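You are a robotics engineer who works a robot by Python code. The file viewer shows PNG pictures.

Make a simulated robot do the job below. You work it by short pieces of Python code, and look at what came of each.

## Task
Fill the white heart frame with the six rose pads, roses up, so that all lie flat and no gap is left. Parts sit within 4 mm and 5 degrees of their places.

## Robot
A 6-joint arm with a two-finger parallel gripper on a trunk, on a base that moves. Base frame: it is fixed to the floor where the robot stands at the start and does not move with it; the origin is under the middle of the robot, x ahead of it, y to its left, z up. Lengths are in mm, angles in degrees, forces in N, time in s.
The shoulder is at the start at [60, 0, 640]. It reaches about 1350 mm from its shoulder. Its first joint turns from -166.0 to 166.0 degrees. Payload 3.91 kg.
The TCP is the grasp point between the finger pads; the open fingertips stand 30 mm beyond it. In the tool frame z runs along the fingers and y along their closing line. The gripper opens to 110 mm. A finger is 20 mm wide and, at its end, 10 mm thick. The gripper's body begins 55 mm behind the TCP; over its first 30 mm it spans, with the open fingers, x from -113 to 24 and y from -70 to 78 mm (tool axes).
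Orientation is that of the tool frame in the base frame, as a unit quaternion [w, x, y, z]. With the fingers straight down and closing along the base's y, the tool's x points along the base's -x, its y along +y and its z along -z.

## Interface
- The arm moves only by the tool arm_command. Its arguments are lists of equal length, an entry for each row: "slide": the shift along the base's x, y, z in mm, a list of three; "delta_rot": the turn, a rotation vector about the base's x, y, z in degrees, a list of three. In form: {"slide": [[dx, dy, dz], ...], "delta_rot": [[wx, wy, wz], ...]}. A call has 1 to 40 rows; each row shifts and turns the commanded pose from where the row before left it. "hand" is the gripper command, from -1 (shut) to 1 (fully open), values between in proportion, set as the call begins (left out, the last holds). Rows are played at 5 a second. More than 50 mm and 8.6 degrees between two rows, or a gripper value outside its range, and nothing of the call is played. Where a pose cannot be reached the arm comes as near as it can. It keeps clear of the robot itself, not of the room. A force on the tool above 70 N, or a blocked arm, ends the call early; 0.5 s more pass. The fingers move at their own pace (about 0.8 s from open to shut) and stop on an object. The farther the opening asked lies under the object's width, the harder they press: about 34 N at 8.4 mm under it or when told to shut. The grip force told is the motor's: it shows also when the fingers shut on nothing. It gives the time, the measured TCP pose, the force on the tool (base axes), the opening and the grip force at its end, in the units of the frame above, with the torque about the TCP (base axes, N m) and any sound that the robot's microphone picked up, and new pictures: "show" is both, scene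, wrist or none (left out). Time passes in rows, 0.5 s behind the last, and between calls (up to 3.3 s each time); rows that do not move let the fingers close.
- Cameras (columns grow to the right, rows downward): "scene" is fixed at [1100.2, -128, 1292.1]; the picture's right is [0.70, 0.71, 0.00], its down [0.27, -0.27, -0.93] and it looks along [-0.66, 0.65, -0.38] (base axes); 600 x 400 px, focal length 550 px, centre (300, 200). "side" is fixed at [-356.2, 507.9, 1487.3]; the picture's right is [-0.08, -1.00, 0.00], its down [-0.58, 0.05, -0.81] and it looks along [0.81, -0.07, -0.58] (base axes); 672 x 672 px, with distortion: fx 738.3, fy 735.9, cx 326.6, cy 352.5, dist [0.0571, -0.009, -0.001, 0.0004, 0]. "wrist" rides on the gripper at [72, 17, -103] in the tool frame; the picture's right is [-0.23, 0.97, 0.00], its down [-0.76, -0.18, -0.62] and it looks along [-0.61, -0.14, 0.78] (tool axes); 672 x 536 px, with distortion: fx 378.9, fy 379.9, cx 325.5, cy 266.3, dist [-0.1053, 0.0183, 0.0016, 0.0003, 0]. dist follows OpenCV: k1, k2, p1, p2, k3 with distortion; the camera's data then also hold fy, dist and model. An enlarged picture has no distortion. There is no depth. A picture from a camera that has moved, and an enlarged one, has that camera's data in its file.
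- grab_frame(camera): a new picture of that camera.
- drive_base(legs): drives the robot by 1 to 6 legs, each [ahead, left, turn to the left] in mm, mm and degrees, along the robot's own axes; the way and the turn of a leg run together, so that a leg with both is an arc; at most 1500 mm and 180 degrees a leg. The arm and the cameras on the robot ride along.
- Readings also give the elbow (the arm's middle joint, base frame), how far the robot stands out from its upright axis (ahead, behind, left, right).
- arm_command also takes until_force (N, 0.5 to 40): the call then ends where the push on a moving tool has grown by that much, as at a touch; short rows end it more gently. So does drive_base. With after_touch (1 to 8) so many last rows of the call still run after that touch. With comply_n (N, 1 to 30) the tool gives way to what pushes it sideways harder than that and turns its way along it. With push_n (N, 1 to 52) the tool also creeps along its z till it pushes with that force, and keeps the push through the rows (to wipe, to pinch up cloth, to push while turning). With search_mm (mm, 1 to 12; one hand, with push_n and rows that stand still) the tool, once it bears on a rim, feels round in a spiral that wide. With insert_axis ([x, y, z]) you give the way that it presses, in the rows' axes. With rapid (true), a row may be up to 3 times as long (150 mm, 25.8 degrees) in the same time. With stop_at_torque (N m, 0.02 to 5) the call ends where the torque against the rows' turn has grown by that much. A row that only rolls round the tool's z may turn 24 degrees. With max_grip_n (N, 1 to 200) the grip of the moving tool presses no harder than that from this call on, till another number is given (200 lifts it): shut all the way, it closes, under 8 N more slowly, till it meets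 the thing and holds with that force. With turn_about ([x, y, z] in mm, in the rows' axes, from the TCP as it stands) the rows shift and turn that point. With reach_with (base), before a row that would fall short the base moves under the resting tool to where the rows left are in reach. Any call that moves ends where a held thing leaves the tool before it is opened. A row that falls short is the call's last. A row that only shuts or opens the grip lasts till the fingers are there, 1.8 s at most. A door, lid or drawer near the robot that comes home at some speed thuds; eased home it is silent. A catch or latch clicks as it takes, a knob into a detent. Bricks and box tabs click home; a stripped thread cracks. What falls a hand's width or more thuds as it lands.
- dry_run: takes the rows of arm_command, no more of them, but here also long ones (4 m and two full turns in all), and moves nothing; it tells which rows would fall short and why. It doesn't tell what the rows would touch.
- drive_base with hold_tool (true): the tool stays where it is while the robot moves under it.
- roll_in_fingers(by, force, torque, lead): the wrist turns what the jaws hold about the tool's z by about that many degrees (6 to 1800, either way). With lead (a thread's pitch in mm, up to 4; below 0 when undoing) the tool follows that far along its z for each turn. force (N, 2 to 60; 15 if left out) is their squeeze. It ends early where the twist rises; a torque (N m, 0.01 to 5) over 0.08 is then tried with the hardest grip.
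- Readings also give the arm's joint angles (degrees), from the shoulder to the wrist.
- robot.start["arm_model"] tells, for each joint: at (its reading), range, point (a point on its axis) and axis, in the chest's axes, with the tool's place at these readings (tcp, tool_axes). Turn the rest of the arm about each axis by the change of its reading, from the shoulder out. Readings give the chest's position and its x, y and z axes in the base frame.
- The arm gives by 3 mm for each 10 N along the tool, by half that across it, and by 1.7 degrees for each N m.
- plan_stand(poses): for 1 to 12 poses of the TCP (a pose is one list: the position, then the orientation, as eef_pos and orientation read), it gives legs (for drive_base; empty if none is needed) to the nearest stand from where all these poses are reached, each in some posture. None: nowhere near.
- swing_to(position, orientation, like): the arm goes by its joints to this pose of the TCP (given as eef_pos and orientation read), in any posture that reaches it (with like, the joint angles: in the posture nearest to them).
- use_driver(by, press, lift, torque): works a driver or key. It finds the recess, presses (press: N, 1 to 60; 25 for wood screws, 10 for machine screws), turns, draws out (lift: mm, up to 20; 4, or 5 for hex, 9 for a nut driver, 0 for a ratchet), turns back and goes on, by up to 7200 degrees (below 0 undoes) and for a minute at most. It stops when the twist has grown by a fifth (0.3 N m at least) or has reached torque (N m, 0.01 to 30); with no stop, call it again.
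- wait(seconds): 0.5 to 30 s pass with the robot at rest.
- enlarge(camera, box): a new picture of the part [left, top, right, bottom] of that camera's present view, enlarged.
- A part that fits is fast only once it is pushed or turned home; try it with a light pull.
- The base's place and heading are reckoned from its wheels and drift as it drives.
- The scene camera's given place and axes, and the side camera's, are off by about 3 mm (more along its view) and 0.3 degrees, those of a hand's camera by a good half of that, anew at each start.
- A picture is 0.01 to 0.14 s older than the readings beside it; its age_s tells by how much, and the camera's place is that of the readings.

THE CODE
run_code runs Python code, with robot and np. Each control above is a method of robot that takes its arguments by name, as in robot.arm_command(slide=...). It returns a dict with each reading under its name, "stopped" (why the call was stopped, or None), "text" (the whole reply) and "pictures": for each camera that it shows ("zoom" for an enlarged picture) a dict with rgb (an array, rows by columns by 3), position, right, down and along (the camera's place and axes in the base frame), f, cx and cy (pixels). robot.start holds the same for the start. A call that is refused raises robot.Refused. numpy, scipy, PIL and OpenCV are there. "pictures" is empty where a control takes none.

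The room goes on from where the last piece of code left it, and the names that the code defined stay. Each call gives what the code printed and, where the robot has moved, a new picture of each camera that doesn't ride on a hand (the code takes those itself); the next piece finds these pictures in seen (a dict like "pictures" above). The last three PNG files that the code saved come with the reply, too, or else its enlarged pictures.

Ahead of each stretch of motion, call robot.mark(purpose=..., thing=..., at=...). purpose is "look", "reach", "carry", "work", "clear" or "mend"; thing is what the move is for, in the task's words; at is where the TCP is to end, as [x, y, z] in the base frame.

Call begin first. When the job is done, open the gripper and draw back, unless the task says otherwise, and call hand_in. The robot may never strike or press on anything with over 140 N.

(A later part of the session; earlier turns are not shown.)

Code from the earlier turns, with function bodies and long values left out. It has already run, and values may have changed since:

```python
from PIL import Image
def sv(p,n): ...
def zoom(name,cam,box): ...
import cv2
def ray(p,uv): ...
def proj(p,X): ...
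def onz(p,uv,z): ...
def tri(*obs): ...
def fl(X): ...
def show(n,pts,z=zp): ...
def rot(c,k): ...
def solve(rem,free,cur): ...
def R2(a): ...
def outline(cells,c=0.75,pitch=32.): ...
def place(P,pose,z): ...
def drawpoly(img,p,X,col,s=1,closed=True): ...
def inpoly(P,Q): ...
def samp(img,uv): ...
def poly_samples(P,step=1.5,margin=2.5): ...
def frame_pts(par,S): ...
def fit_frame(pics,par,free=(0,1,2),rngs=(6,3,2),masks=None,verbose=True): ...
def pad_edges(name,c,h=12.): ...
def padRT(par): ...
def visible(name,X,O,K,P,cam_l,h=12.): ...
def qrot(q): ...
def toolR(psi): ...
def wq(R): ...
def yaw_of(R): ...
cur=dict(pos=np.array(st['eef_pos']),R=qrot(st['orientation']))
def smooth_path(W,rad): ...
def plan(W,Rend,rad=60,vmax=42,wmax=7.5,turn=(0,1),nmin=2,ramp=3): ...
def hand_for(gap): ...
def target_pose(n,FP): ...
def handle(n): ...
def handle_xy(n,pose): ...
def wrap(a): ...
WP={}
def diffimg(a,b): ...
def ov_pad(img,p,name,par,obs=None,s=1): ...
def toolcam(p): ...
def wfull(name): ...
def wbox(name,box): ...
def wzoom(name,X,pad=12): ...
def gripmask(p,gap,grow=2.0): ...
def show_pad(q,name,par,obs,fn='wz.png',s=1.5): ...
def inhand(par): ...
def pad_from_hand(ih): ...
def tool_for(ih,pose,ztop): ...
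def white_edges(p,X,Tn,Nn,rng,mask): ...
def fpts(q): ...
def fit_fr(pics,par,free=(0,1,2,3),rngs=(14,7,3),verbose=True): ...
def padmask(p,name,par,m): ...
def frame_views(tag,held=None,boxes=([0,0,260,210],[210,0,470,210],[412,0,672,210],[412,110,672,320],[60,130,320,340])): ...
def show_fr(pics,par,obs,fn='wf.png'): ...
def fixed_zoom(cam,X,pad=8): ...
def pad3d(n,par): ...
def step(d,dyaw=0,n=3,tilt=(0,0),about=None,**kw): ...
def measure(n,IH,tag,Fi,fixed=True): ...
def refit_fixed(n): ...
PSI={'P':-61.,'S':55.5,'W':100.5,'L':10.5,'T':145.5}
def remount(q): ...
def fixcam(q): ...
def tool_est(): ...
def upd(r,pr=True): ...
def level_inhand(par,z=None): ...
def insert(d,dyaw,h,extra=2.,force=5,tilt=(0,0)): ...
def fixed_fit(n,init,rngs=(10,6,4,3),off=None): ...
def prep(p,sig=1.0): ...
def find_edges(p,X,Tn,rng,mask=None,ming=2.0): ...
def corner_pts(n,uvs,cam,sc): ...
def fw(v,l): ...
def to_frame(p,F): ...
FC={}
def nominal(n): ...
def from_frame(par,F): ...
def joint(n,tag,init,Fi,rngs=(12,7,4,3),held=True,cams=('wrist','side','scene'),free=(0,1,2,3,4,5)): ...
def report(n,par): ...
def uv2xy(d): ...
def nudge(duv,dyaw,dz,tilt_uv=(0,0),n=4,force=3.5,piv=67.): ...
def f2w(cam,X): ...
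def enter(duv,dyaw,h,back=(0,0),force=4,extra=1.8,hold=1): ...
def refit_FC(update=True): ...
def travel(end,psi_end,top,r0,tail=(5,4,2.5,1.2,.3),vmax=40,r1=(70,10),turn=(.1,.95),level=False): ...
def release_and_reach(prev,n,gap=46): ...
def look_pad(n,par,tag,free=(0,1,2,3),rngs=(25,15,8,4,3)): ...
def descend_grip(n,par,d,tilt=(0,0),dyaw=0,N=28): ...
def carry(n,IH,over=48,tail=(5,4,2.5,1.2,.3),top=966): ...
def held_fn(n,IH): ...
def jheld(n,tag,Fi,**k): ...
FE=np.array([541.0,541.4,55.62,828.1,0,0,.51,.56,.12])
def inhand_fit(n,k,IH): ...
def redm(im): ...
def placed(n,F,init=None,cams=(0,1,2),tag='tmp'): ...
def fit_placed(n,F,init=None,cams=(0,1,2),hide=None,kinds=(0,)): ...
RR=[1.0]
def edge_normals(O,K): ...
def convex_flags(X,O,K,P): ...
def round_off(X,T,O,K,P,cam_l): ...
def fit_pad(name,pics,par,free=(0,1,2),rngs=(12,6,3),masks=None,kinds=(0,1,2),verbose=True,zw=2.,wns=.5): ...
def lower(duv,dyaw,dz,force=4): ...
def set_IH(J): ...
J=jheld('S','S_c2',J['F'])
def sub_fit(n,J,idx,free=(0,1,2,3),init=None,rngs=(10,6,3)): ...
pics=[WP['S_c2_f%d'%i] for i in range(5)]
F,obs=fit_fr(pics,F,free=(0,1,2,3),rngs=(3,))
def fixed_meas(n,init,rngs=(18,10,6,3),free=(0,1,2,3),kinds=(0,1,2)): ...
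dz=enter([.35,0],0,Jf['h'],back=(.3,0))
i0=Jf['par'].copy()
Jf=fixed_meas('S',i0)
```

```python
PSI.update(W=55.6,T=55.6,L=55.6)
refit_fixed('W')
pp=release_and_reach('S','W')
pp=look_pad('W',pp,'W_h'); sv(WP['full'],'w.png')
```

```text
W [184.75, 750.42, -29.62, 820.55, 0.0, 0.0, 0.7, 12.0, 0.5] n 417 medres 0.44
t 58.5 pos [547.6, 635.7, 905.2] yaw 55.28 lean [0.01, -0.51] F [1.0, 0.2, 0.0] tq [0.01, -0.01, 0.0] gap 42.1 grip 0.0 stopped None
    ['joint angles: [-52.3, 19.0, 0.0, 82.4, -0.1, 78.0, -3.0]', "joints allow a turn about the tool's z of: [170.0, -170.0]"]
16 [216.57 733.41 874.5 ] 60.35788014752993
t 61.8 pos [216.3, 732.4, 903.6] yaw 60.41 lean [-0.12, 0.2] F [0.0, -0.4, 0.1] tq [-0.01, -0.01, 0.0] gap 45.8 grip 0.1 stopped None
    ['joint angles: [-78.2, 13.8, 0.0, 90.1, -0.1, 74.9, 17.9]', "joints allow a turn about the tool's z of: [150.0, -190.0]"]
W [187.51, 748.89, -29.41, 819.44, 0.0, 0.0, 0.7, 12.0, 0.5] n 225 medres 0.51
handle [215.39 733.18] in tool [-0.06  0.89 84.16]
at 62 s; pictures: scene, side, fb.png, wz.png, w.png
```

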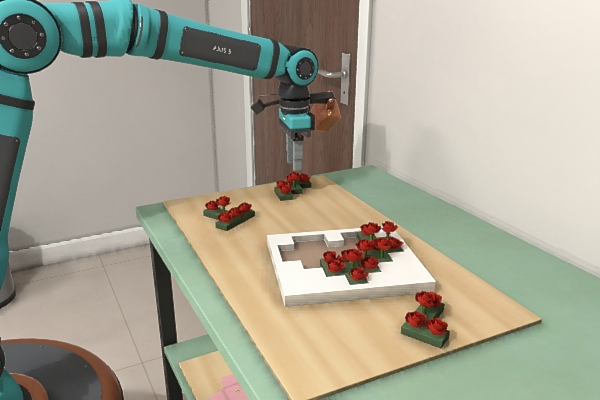

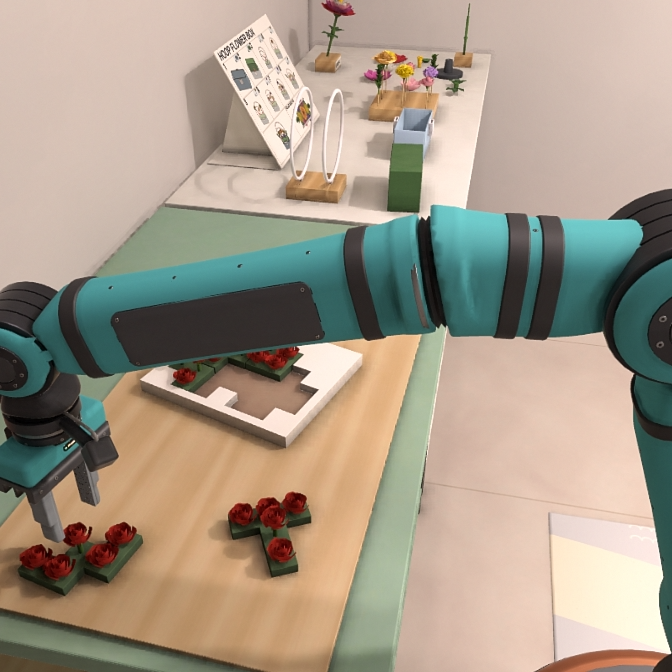

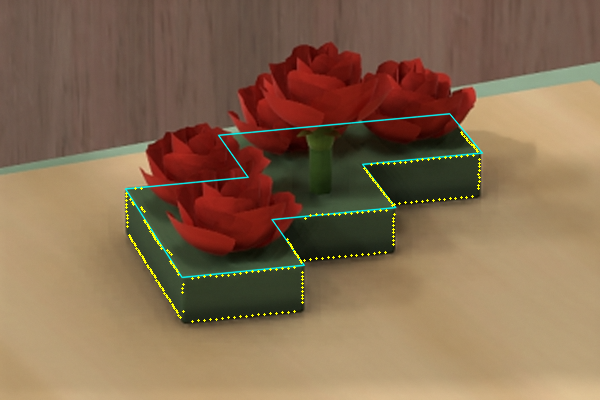

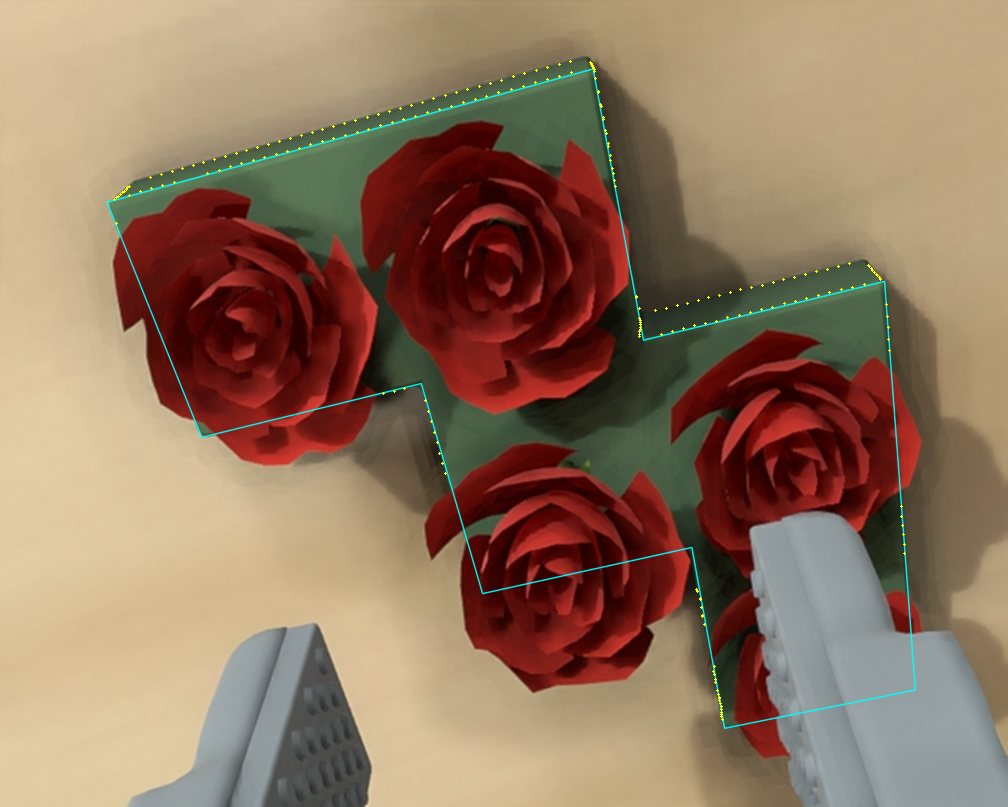

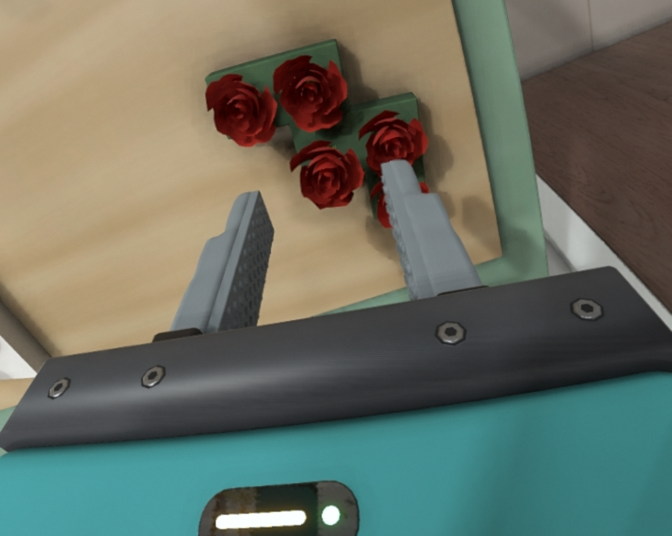

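```python
p3=descend_grip('W',pp,[-1.3,0.6,-28.8])
```

```text
t 63.6 pos [215.1, 733.7, 870.9] yaw 60.41 lean [-0.12, 0.2] F [-1.0, 0.3, -0.6] tq [0.0, 0.02, -0.05] gap 45.8 grip 0.0 stopped None
    ['joint angles: [-78.5, 14.5, 0.0, 92.4, -0.1, 71.9, 18.1]', "joints allow a turn about the tool's z of: [150.0, -190.0]"]
W [188.8, 748.62, -29.41, 818.19, 0.0, 0.0, 0.7, 12.0, 0.5] n 214 medres 0.54
handle [216.68 732.91] in tool [ 0.01 -1.94 52.7 ]
NOT GRIPPING
at 64 s; pictures: scene, side, wz.png
```

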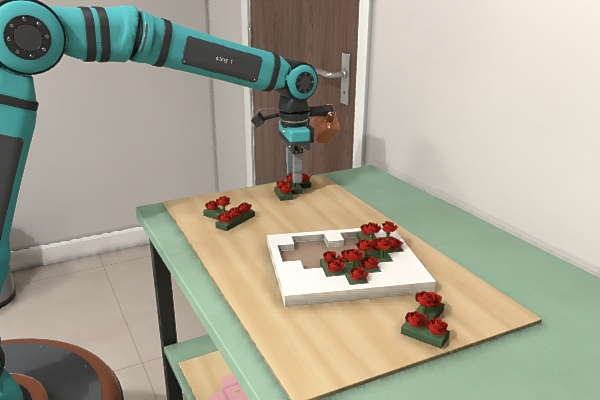

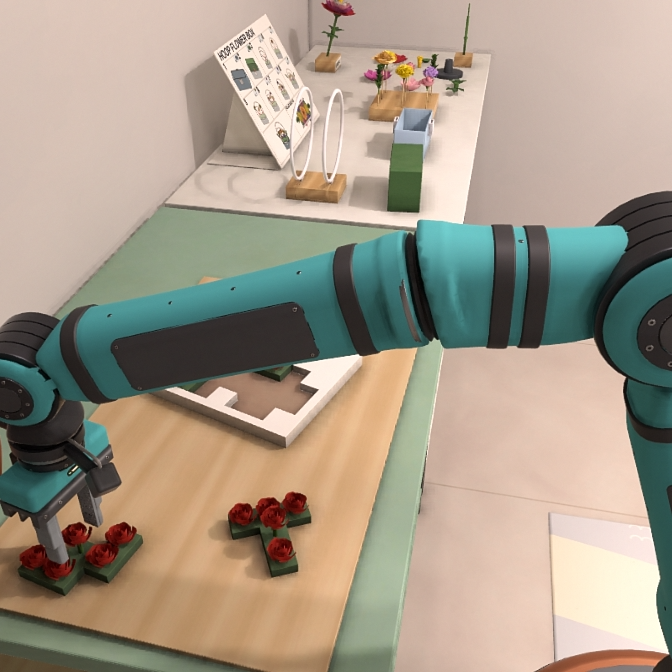

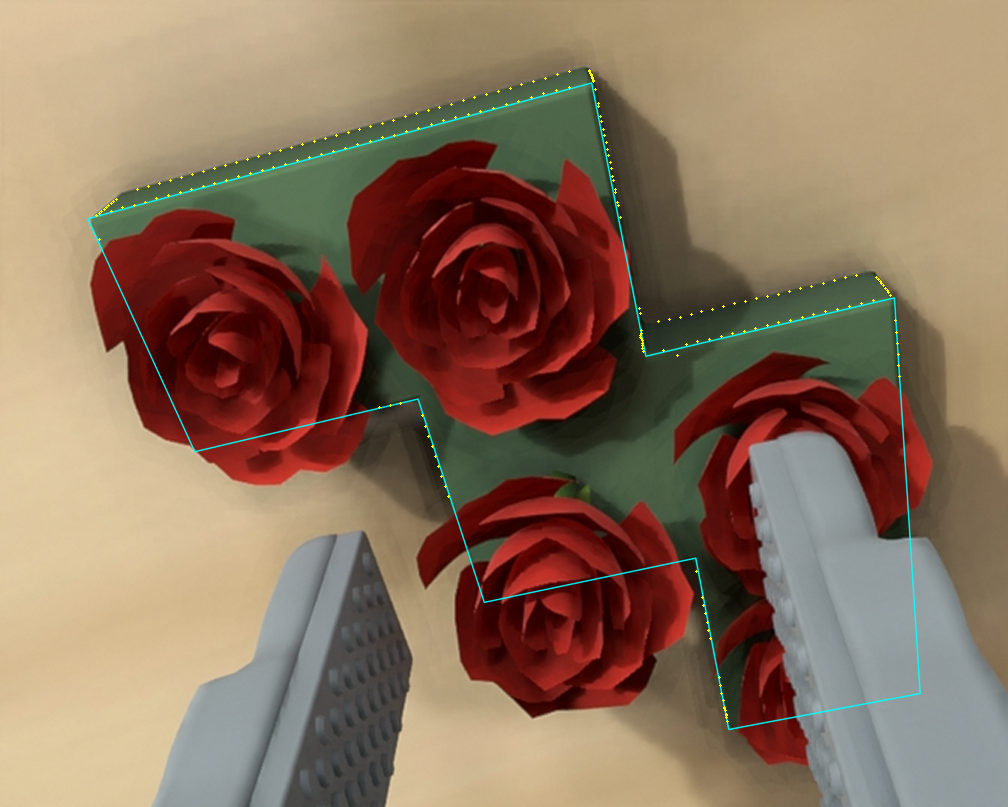

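```python
upd(robot.arm_command(slide=[[1.1,-.55,1.8]]+[[0,0,0]]*3,delta_rot=[[0,0,0]]*4,hand=-1,max_grip_n=28))
p3=look_pad('W',p3,'W_g2')
```

```text
t 64.8 pos [216.5, 732.9, 873.6] yaw 60.26 lean [-0.07, 0.35] F [-1.1, 0.1, 0.5] tq [0.0, -0.04, 0.03] gap 26.5 grip 25.7 stopped None
    ['mean force: [-0.25, 0.07, 0.02]', 'joint angles: [-78.3, 14.3, 0.0, 92.4, -0.2, 71.9, 18.0]', "joints allow a turn about the tool's z of: [150.0, -190.0]"]
W [188.54, 748.63, -29.59, 818.7, 0.0, 0.0, 0.7, 12.0, 0.5] n 205 medres 0.43
handle [216.37 732.83] in tool [ 0.38 -0.15 54.9 ]
at 65 s; pictures: scene, side, wz.png
```

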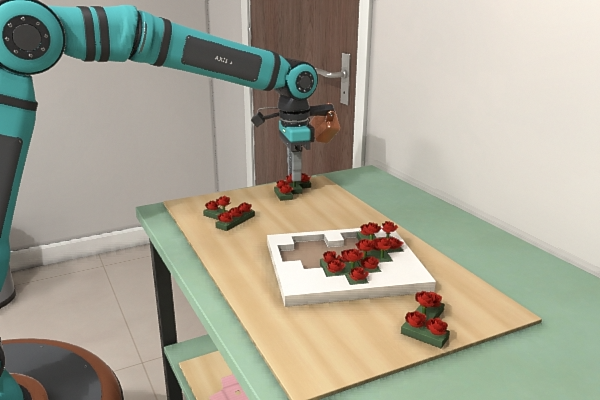

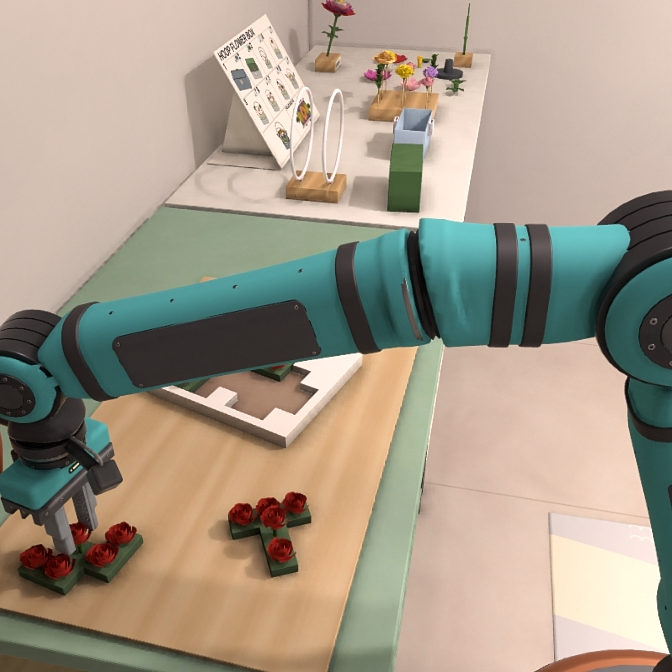

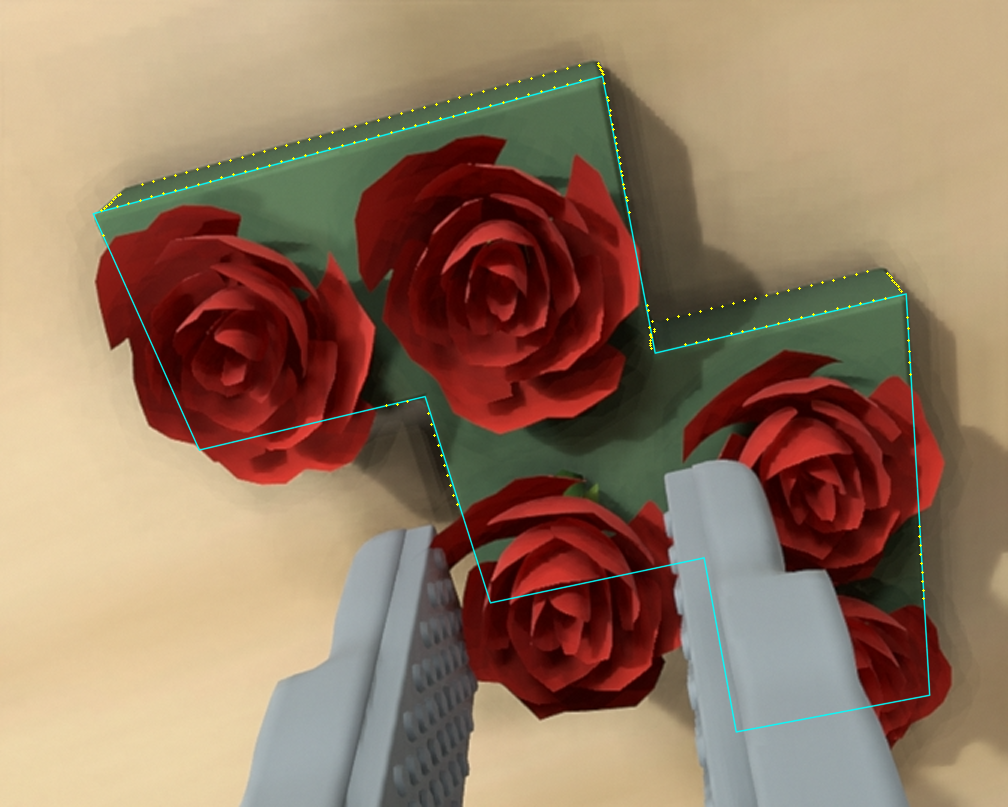

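```python
IH=level_inhand(p3,54.9)
carry('W',IH,over=20,tail=(7,6,5,3.5,2,1,.3),top=952)
Jf=fixed_meas('W',held_fn('W',IH)(FE),rngs=(24,14,8,4,3))
def wrist_check(n,Jf,tag):
    """frame pose in the wrist view, started from the fixed cameras' result"""
    pw=look_pad(n,pad_from_hand(IH),tag,free=(0,1,2),rngs=(12,6,4,3)); par=Jf['par']
    a=pw[2]-par[2]; xy=pw[:2]-R2(a)@par[:2]; F0=np.r_[xy,wrap(a),pw[3]-par[3],0,0,FE[6:]]
    pics=frame_views(tag,(n,pw)); F,obs=fit_fr(pics,F0,free=(0,1,2),rngs=(10,5,3),verbose=False); F,obs=fit_fr(pics,F,free=(0,1,2,3),rngs=(3,)); show_fr(pics,F,obs,'wf.png')
    R,t=padRT(F[:6]); X=(np.array([pw[0],pw[1],pw[3]])-t)@R; print('wrist:',end=' ')
    return dict(report(n,np.array([X[0],X[1],par[2]+wrap(pw[2]-F[2]-par[2]),X[2],0,0,.7,12])),F=F,pw=pw)
Jw=wrist_check('W',Jf,'W_c1')
```

```text
20 [465.34 516.09 915.1 ] 55.46241704406487
t 68.9 pos [465.9, 516.9, 916.9] yaw 55.95 lean [-0.06, 0.36] F [-0.5, 0.5, -0.5] tq [-0.02, 0.0, -0.03] gap 26.5 grip 25.8 stopped None
    ['joint angles: [-51.5, 4.8, 0.0, 100.1, 0.4, 73.9, -4.6]', "joints allow a turn about the tool's z of: [170.0, -160.0]"]
W [-63.31, 80.53, 270.77, 35.27, 0.0, 0.0, 0.7, 12.0, 0.5] n 482 medres 0.58
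W handle du,dv [1.12 0.53] bottom over rim 23.27 yaw 0.77 tilt [0. 0.]  corners du 0.48..1.76 dv -0.11..1.16 z 23.27..23.27
W [439.21, 534.4, -33.96, 862.14, 0.36, 0.06, 0.7, 12.0, 0.5] n 156 medres 0.45
handle [465.75 516.52] in tool [ 0.65 -0.33 54.76]
frame [541.72, 541.11, 55.55, 827.05, 0.0, 0.0, 0.51, 0.56, 0.12] n 429 medres 0.18
wrist: W handle du,dv [0.75 0.73] bottom over rim 23.08 yaw 0.49 tilt [0. 0.]  corners du 0.35..1.15 dv 0.33..1.13 z 23.08..23.08
at 69 s; pictures: scene, side, fx.png, wz.png
```

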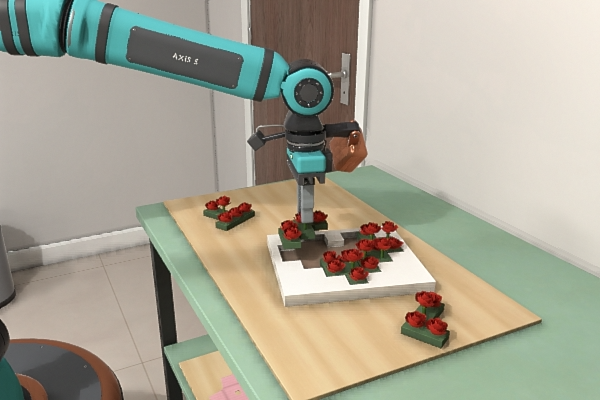

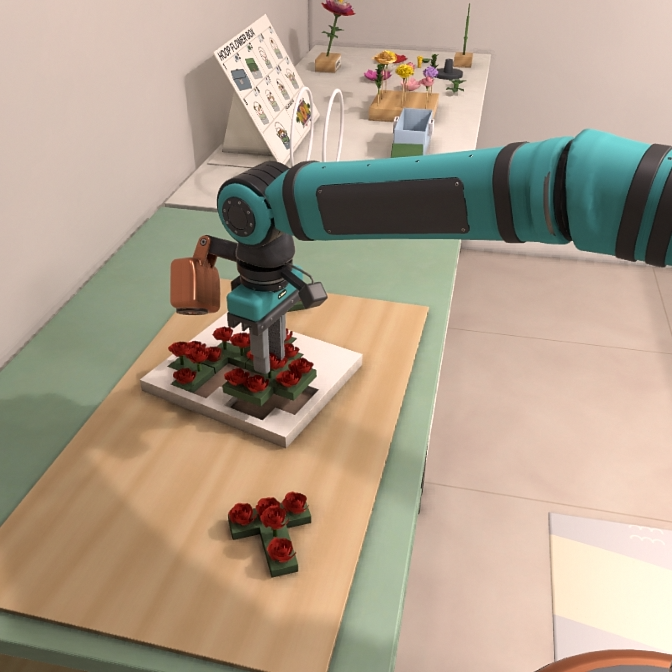

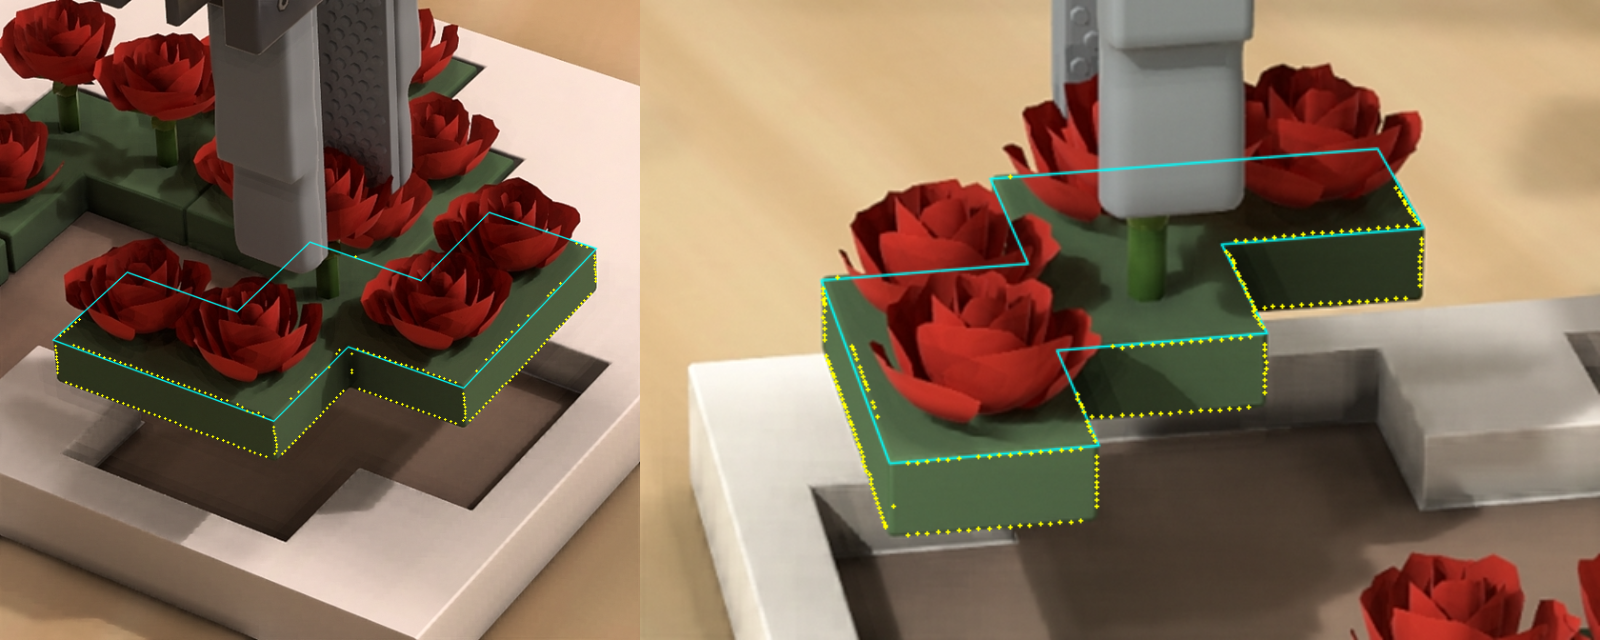

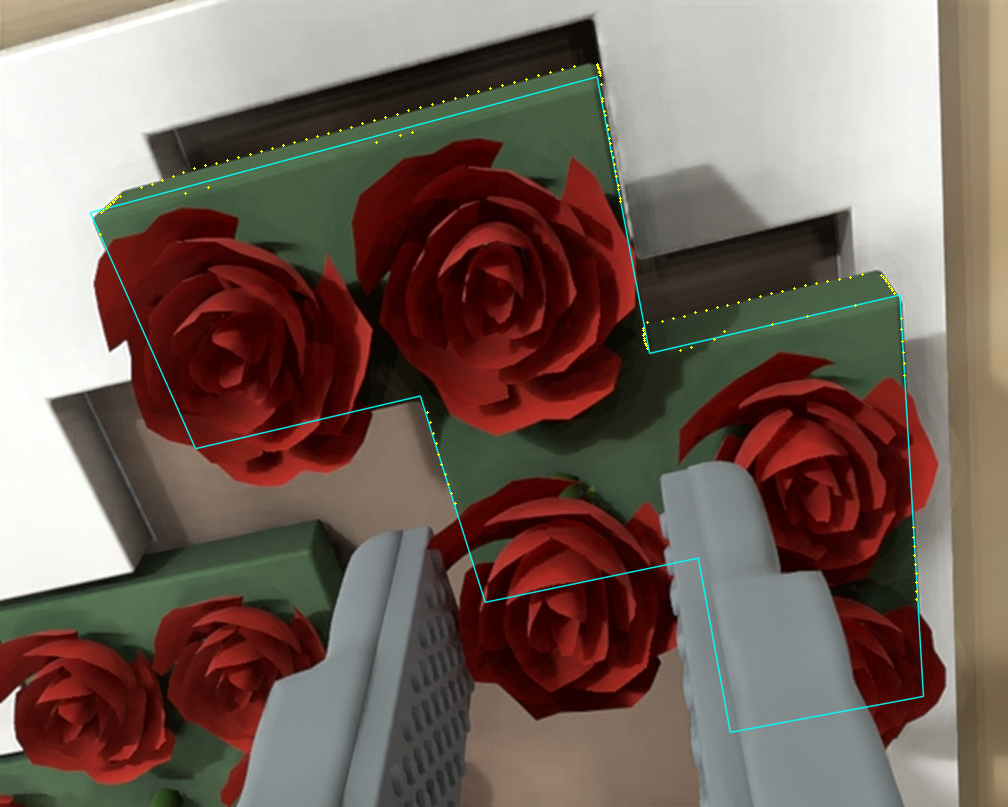

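```python
IH=inhand(Jw['pw'])
lower([-.75,-.85],-.65,21.0)
i0=Jf['par'].copy(); i0[:4]+=[-.8,-.6,-.6,-21]
Jf=fixed_meas('W',i0); Jw=wrist_check('W',Jf,'W_c2')
```

```text
t 70.7 pos [464.3, 515.5, 896.3] yaw 54.92 lean [-0.11, 0.2] F [-0.6, 0.0, -1.1] tq [0.0, -0.02, 0.02] gap 26.5 grip 26.4 stopped None
    ['joint angles: [-51.5, 5.2, 0.0, 101.9, 0.4, 71.8, -3.6]', "joints allow a turn about the tool's z of: [170.0, -170.0]"]
W [-63.76, 80.48, 269.78, 13.75, 0.0, 0.0, 0.7, 12.0, 0.5] n 441 medres 0.49
W handle du,dv [0.11 0.48] bottom over rim 1.75 yaw -0.22 tilt [0. 0.]  corners du -0.07..0.30 dv 0.29..0.66 z 1.75..1.75
W [437.82, 533.3, -34.95, 841.51, 0.2, 0.11, 0.7, 12.0, 0.5] n 165 medres 0.39
handle [464.05 514.97] in tool [ 0.68 -0.29 54.78]
frame [540.0, 539.65, 55.51, 827.94, 0.0, 0.0, 0.51, 0.56, 0.12] n 298 medres 0.13
wrist: W handle du,dv [0.65 0.63] bottom over rim 1.57 yaw -0.47 tilt [0. 0.]  corners du 0.27..1.04 dv 0.24..1.02 z 1.57..1.57
at 71 s; pictures: scene, side, fx.png, wz.png
```

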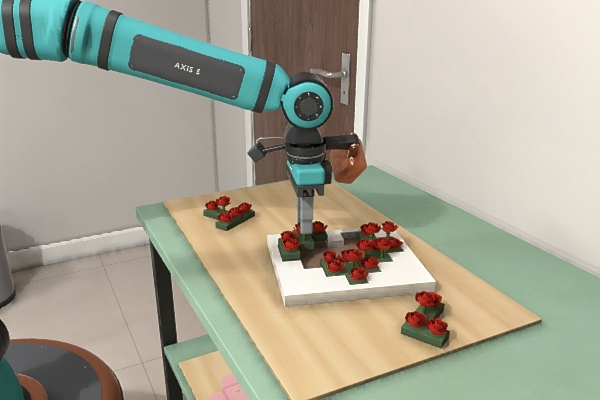

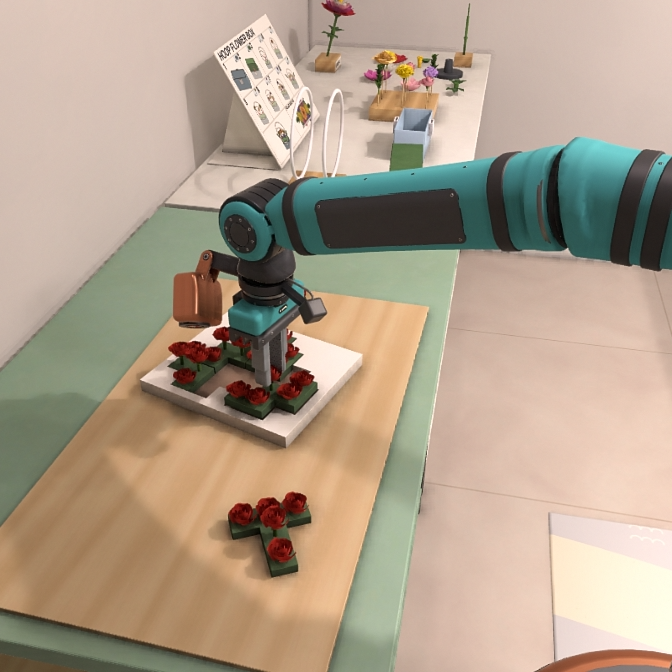

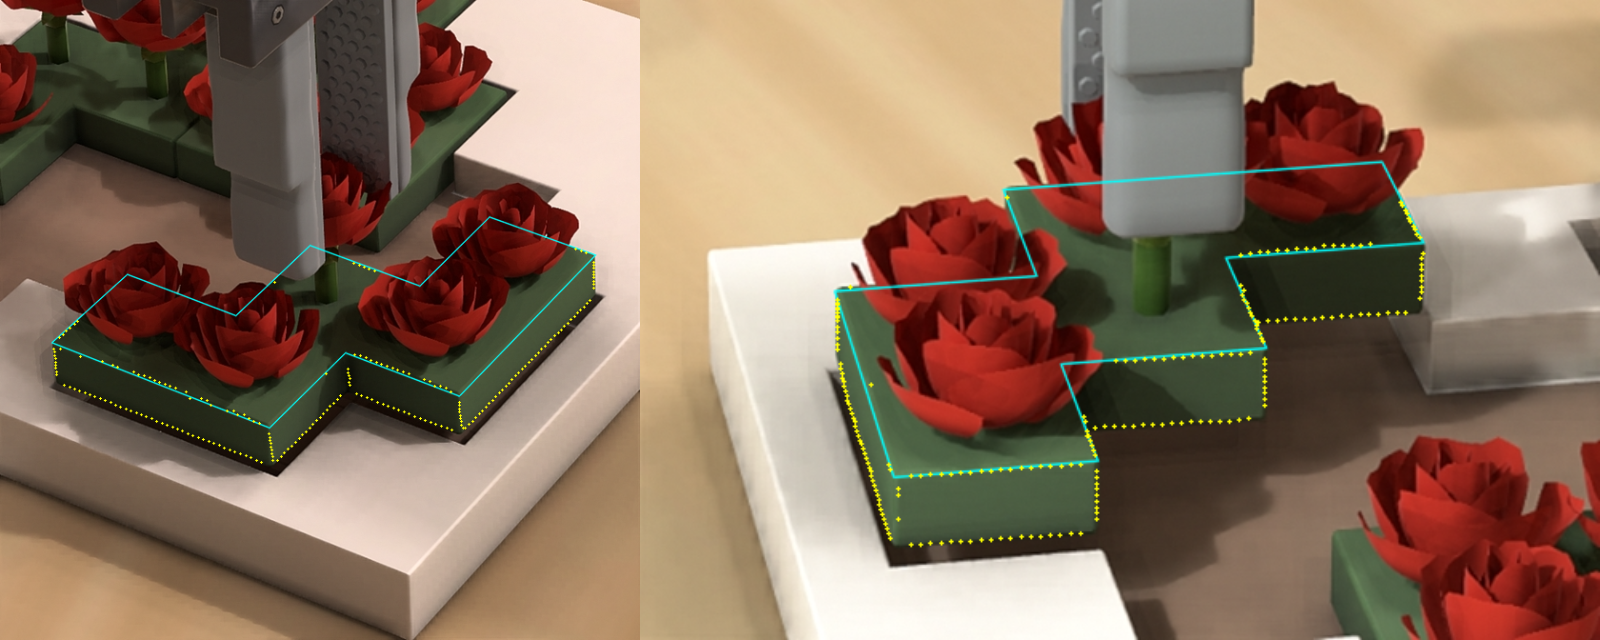

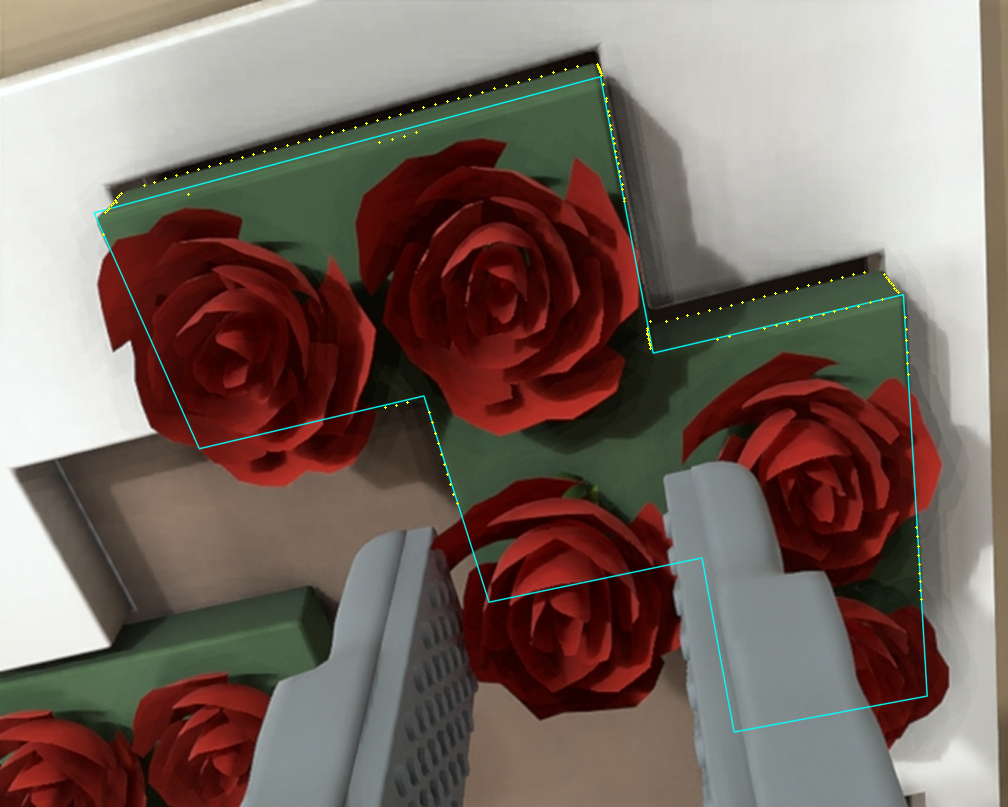

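```python
dz=enter([-.1,-.1],0.1,1.7,back=(-.9,.9))
i0=Jf['par'].copy(); i0[3]=max(i0[3]-dz-1,-.2) if dz>8 else i0[3]-dz
Jf=fixed_meas('W',i0,kinds=(0,) if dz>8 else (0,1,2)); Jw=wrist_check('W',Jf,'W_c3')
```

```text
t 73.7 pos [463.7, 514.7, 882.0] yaw 55.03 lean [0.1, 0.31] F [-0.5, -0.5, 0.4] tq [0.01, 0.02, -0.01] gap 26.5 grip 26.3 stopped stopped in row 11: the force on the tool changed by as much as was asked; the commanded pose now lies on the row's line, as far along as the tool got
    ['joint angles: [-51.6, 5.4, 0.0, 103.1, 0.2, 70.3, -3.6]', "joints allow a turn about the tool's z of: [170.0, -170.0]", "stopped in row 11: the force on the tool changed by as much as was asked; the commanded pose now lies on the row's line, as far along as the tool got"]
went down 14.3 of the 13.9 to the floor
W [-64.36, 80.18, 270.07, -0.55, 0.0, 0.0, 0.7, 12.0, 0.5] n 265 medres 0.42
W handle du,dv [-0.32  0.18] bottom over rim -12.55 yaw 0.07 tilt [0. 0.]  corners du -0.38..-0.27 dv 0.12..0.23 z -12.55..-12.55
W [437.41, 532.72, -34.79, 827.15, 0.31, -0.1, 0.7, 12.0, 0.5] n 121 medres 0.26
handle [463.69 514.47] in tool [ 0.5  -0.22 54.85]
frame [539.74, 539.58, 55.46, 827.64, 0.0, 0.0, 0.51, 0.56, 0.12] n 234 medres 0.12
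wrist: W handle du,dv [0.19 0.41] bottom over rim -12.48 yaw -0.25 tilt [0. 0.]  corners du -0.02..0.39 dv 0.21..0.61 z -12.48..-12.48
at 74 s; pictures: scene, side, fx.png, wz.png
```

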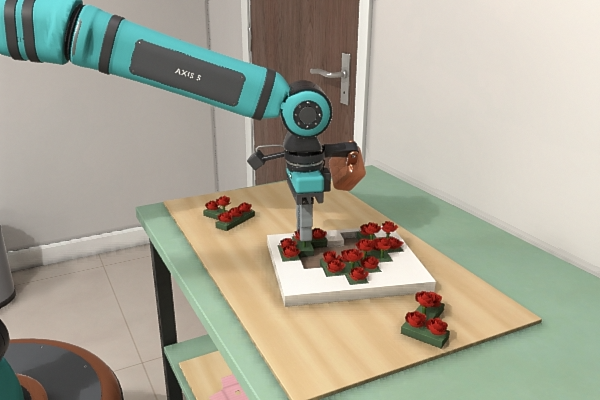

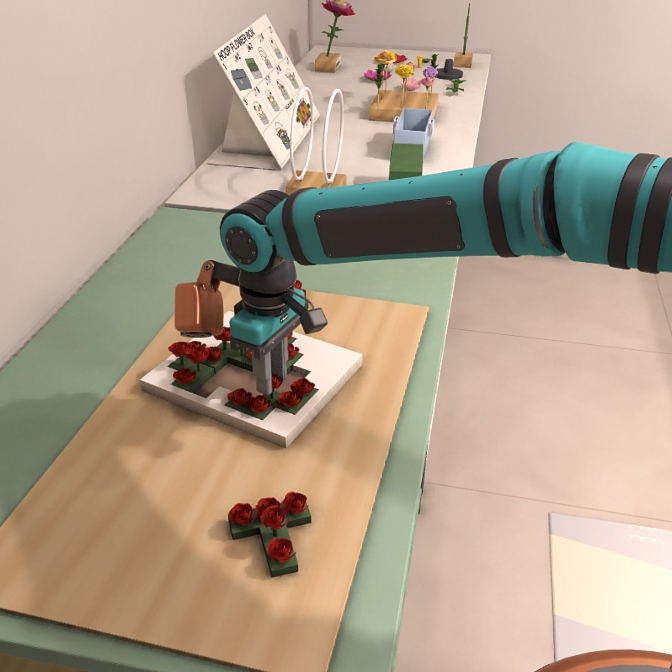

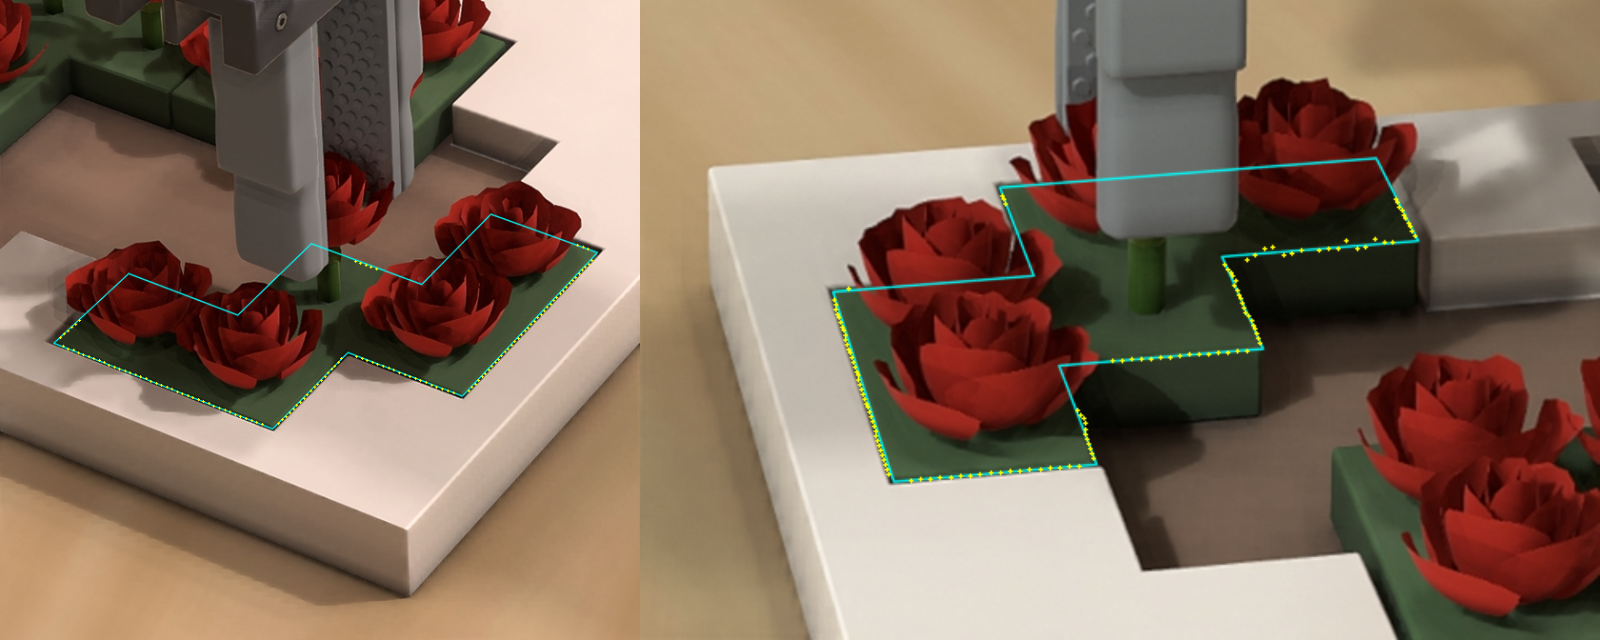

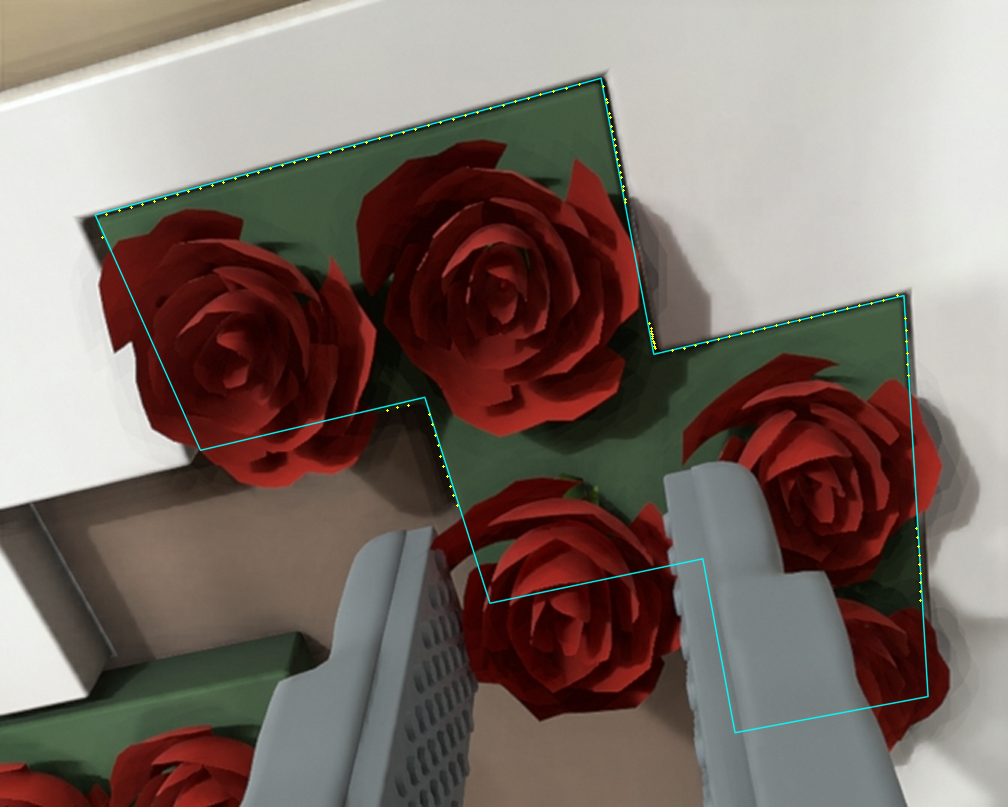

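```python
refit_fixed('L')
pp=release_and_reach('W','L')
pp=look_pad('L',pp,'L_h'); sv(WP['full'],'w.png')
```

```text
L [739.14, 467.24, 10.98, 818.64, 0.0, 0.0, 0.7, 12.0, 0.5] n 273 medres 0.51
t 75.2 pos [463.5, 516.2, 904.5] yaw 55.03 lean [0.05, 0.15] F [0.6, 0.1, 0.1] tq [0.01, 0.02, 0.01] gap 42.3 grip 0.1 stopped None
    ['joint angles: [-51.8, 4.9, 0.0, 101.4, 0.2, 72.6, -3.4]', "joints allow a turn about the tool's z of: [170.0, -170.0]"]
15 [737.04 497.46 874.5 ] 100.96067694520886
t 78.4 pos [735.8, 498.6, 903.1] yaw 101.03 lean [-0.25, 0.06] F [-0.1, 0.2, -0.2] tq [0.01, -0.01, 0.0] gap 46.4 grip 0.1 stopped None
    ['joint angles: [-35.8, 23.0, 0.0, 76.9, 0.6, 79.3, -65.4]', "joints allow a turn about the tool's z of: [230.0, -100.0]"]
L [742.91, 466.46, 10.78, 820.0, 0.0, 0.0, 0.7, 12.0, 0.5] n 180 medres 0.31
handle [736.92 497.9 ] in tool [ 1.06 -1.31 83.1 ]
at 78 s; pictures: scene, side, fb.png, wz.png, w.png
```

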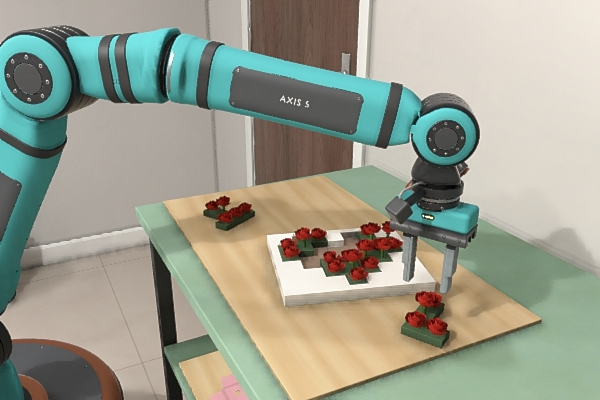

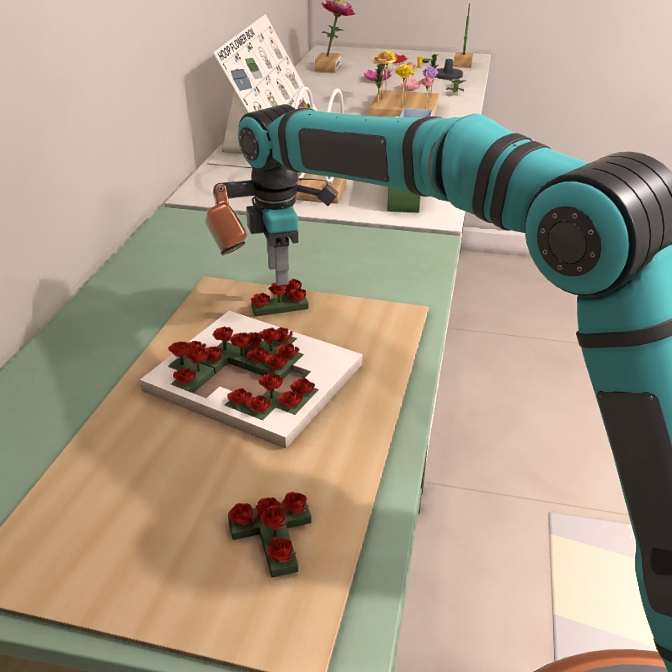

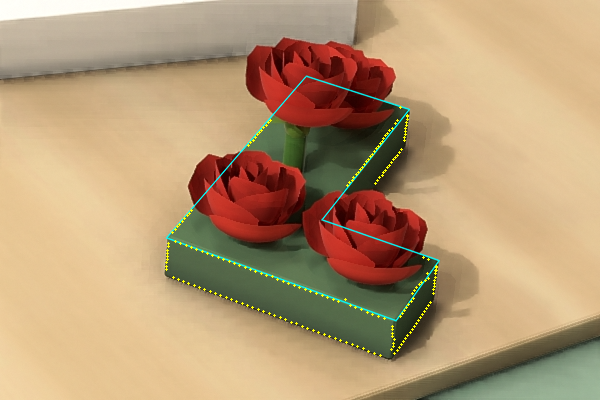

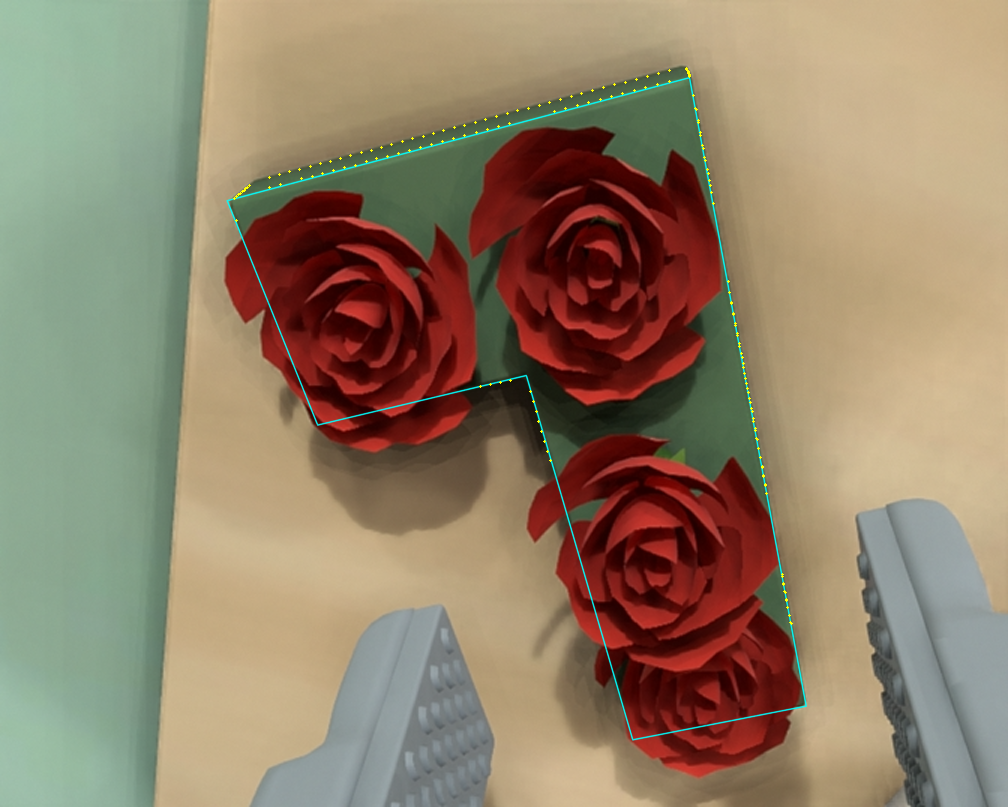

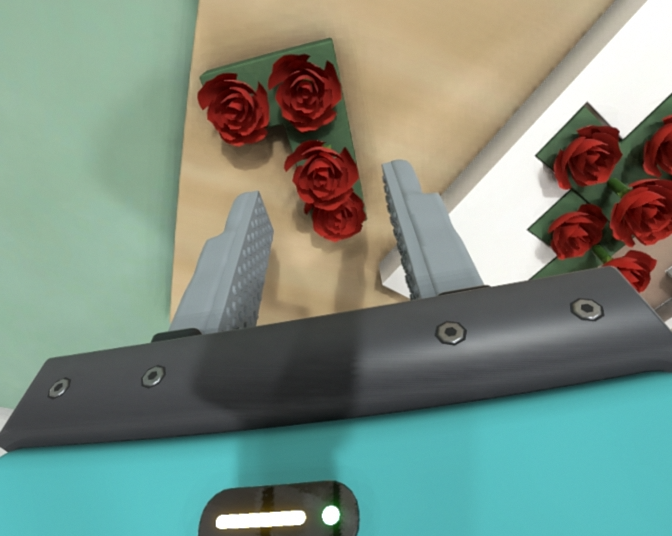

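```python
p3=descend_grip('L',pp,[1.1,-0.7,-27.8])
```

```text
t 80.0 pos [738.7, 496.0, 873.6] yaw 101.03 lean [-0.32, -0.03] F [0.1, 0.7, -0.1] tq [-0.04, 0.03, 0.0] gap 46.4 grip 0.1 stopped None
    ['joint angles: [-35.6, 23.5, 0.0, 79.2, 0.6, 76.6, -65.6]', "joints allow a turn about the tool's z of: [230.0, -100.0]"]
L [743.04, 464.93, 10.81, 819.97, 0.0, 0.0, 0.7, 12.0, 0.5] n 143 medres 0.18
handle [737.04 496.37] in tool [-0.65  1.26 53.64]
t 81.0 pos [738.0, 496.3, 874.1] yaw 101.03 lean [-0.16, -0.02] F [1.3, -0.1, -0.3] tq [-0.02, 0.01, -0.01] gap 26.7 grip 25.9 stopped None
    ['mean force: [-0.34, -0.05, 0.47]', 'joint angles: [-35.7, 23.4, 0.0, 79.4, 0.6, 76.3, -65.5]', "joints allow a turn about the tool's z of: [230.0, -100.0]"]
L [743.92, 464.97, 10.79, 820.5, 0.0, 0.0, 0.7, 12.0, 0.5] n 155 medres 0.36
handle [737.93 496.4 ] in tool [-0.1 -0.1 53.6]
at 81 s; pictures: scene, side, wz.png
```

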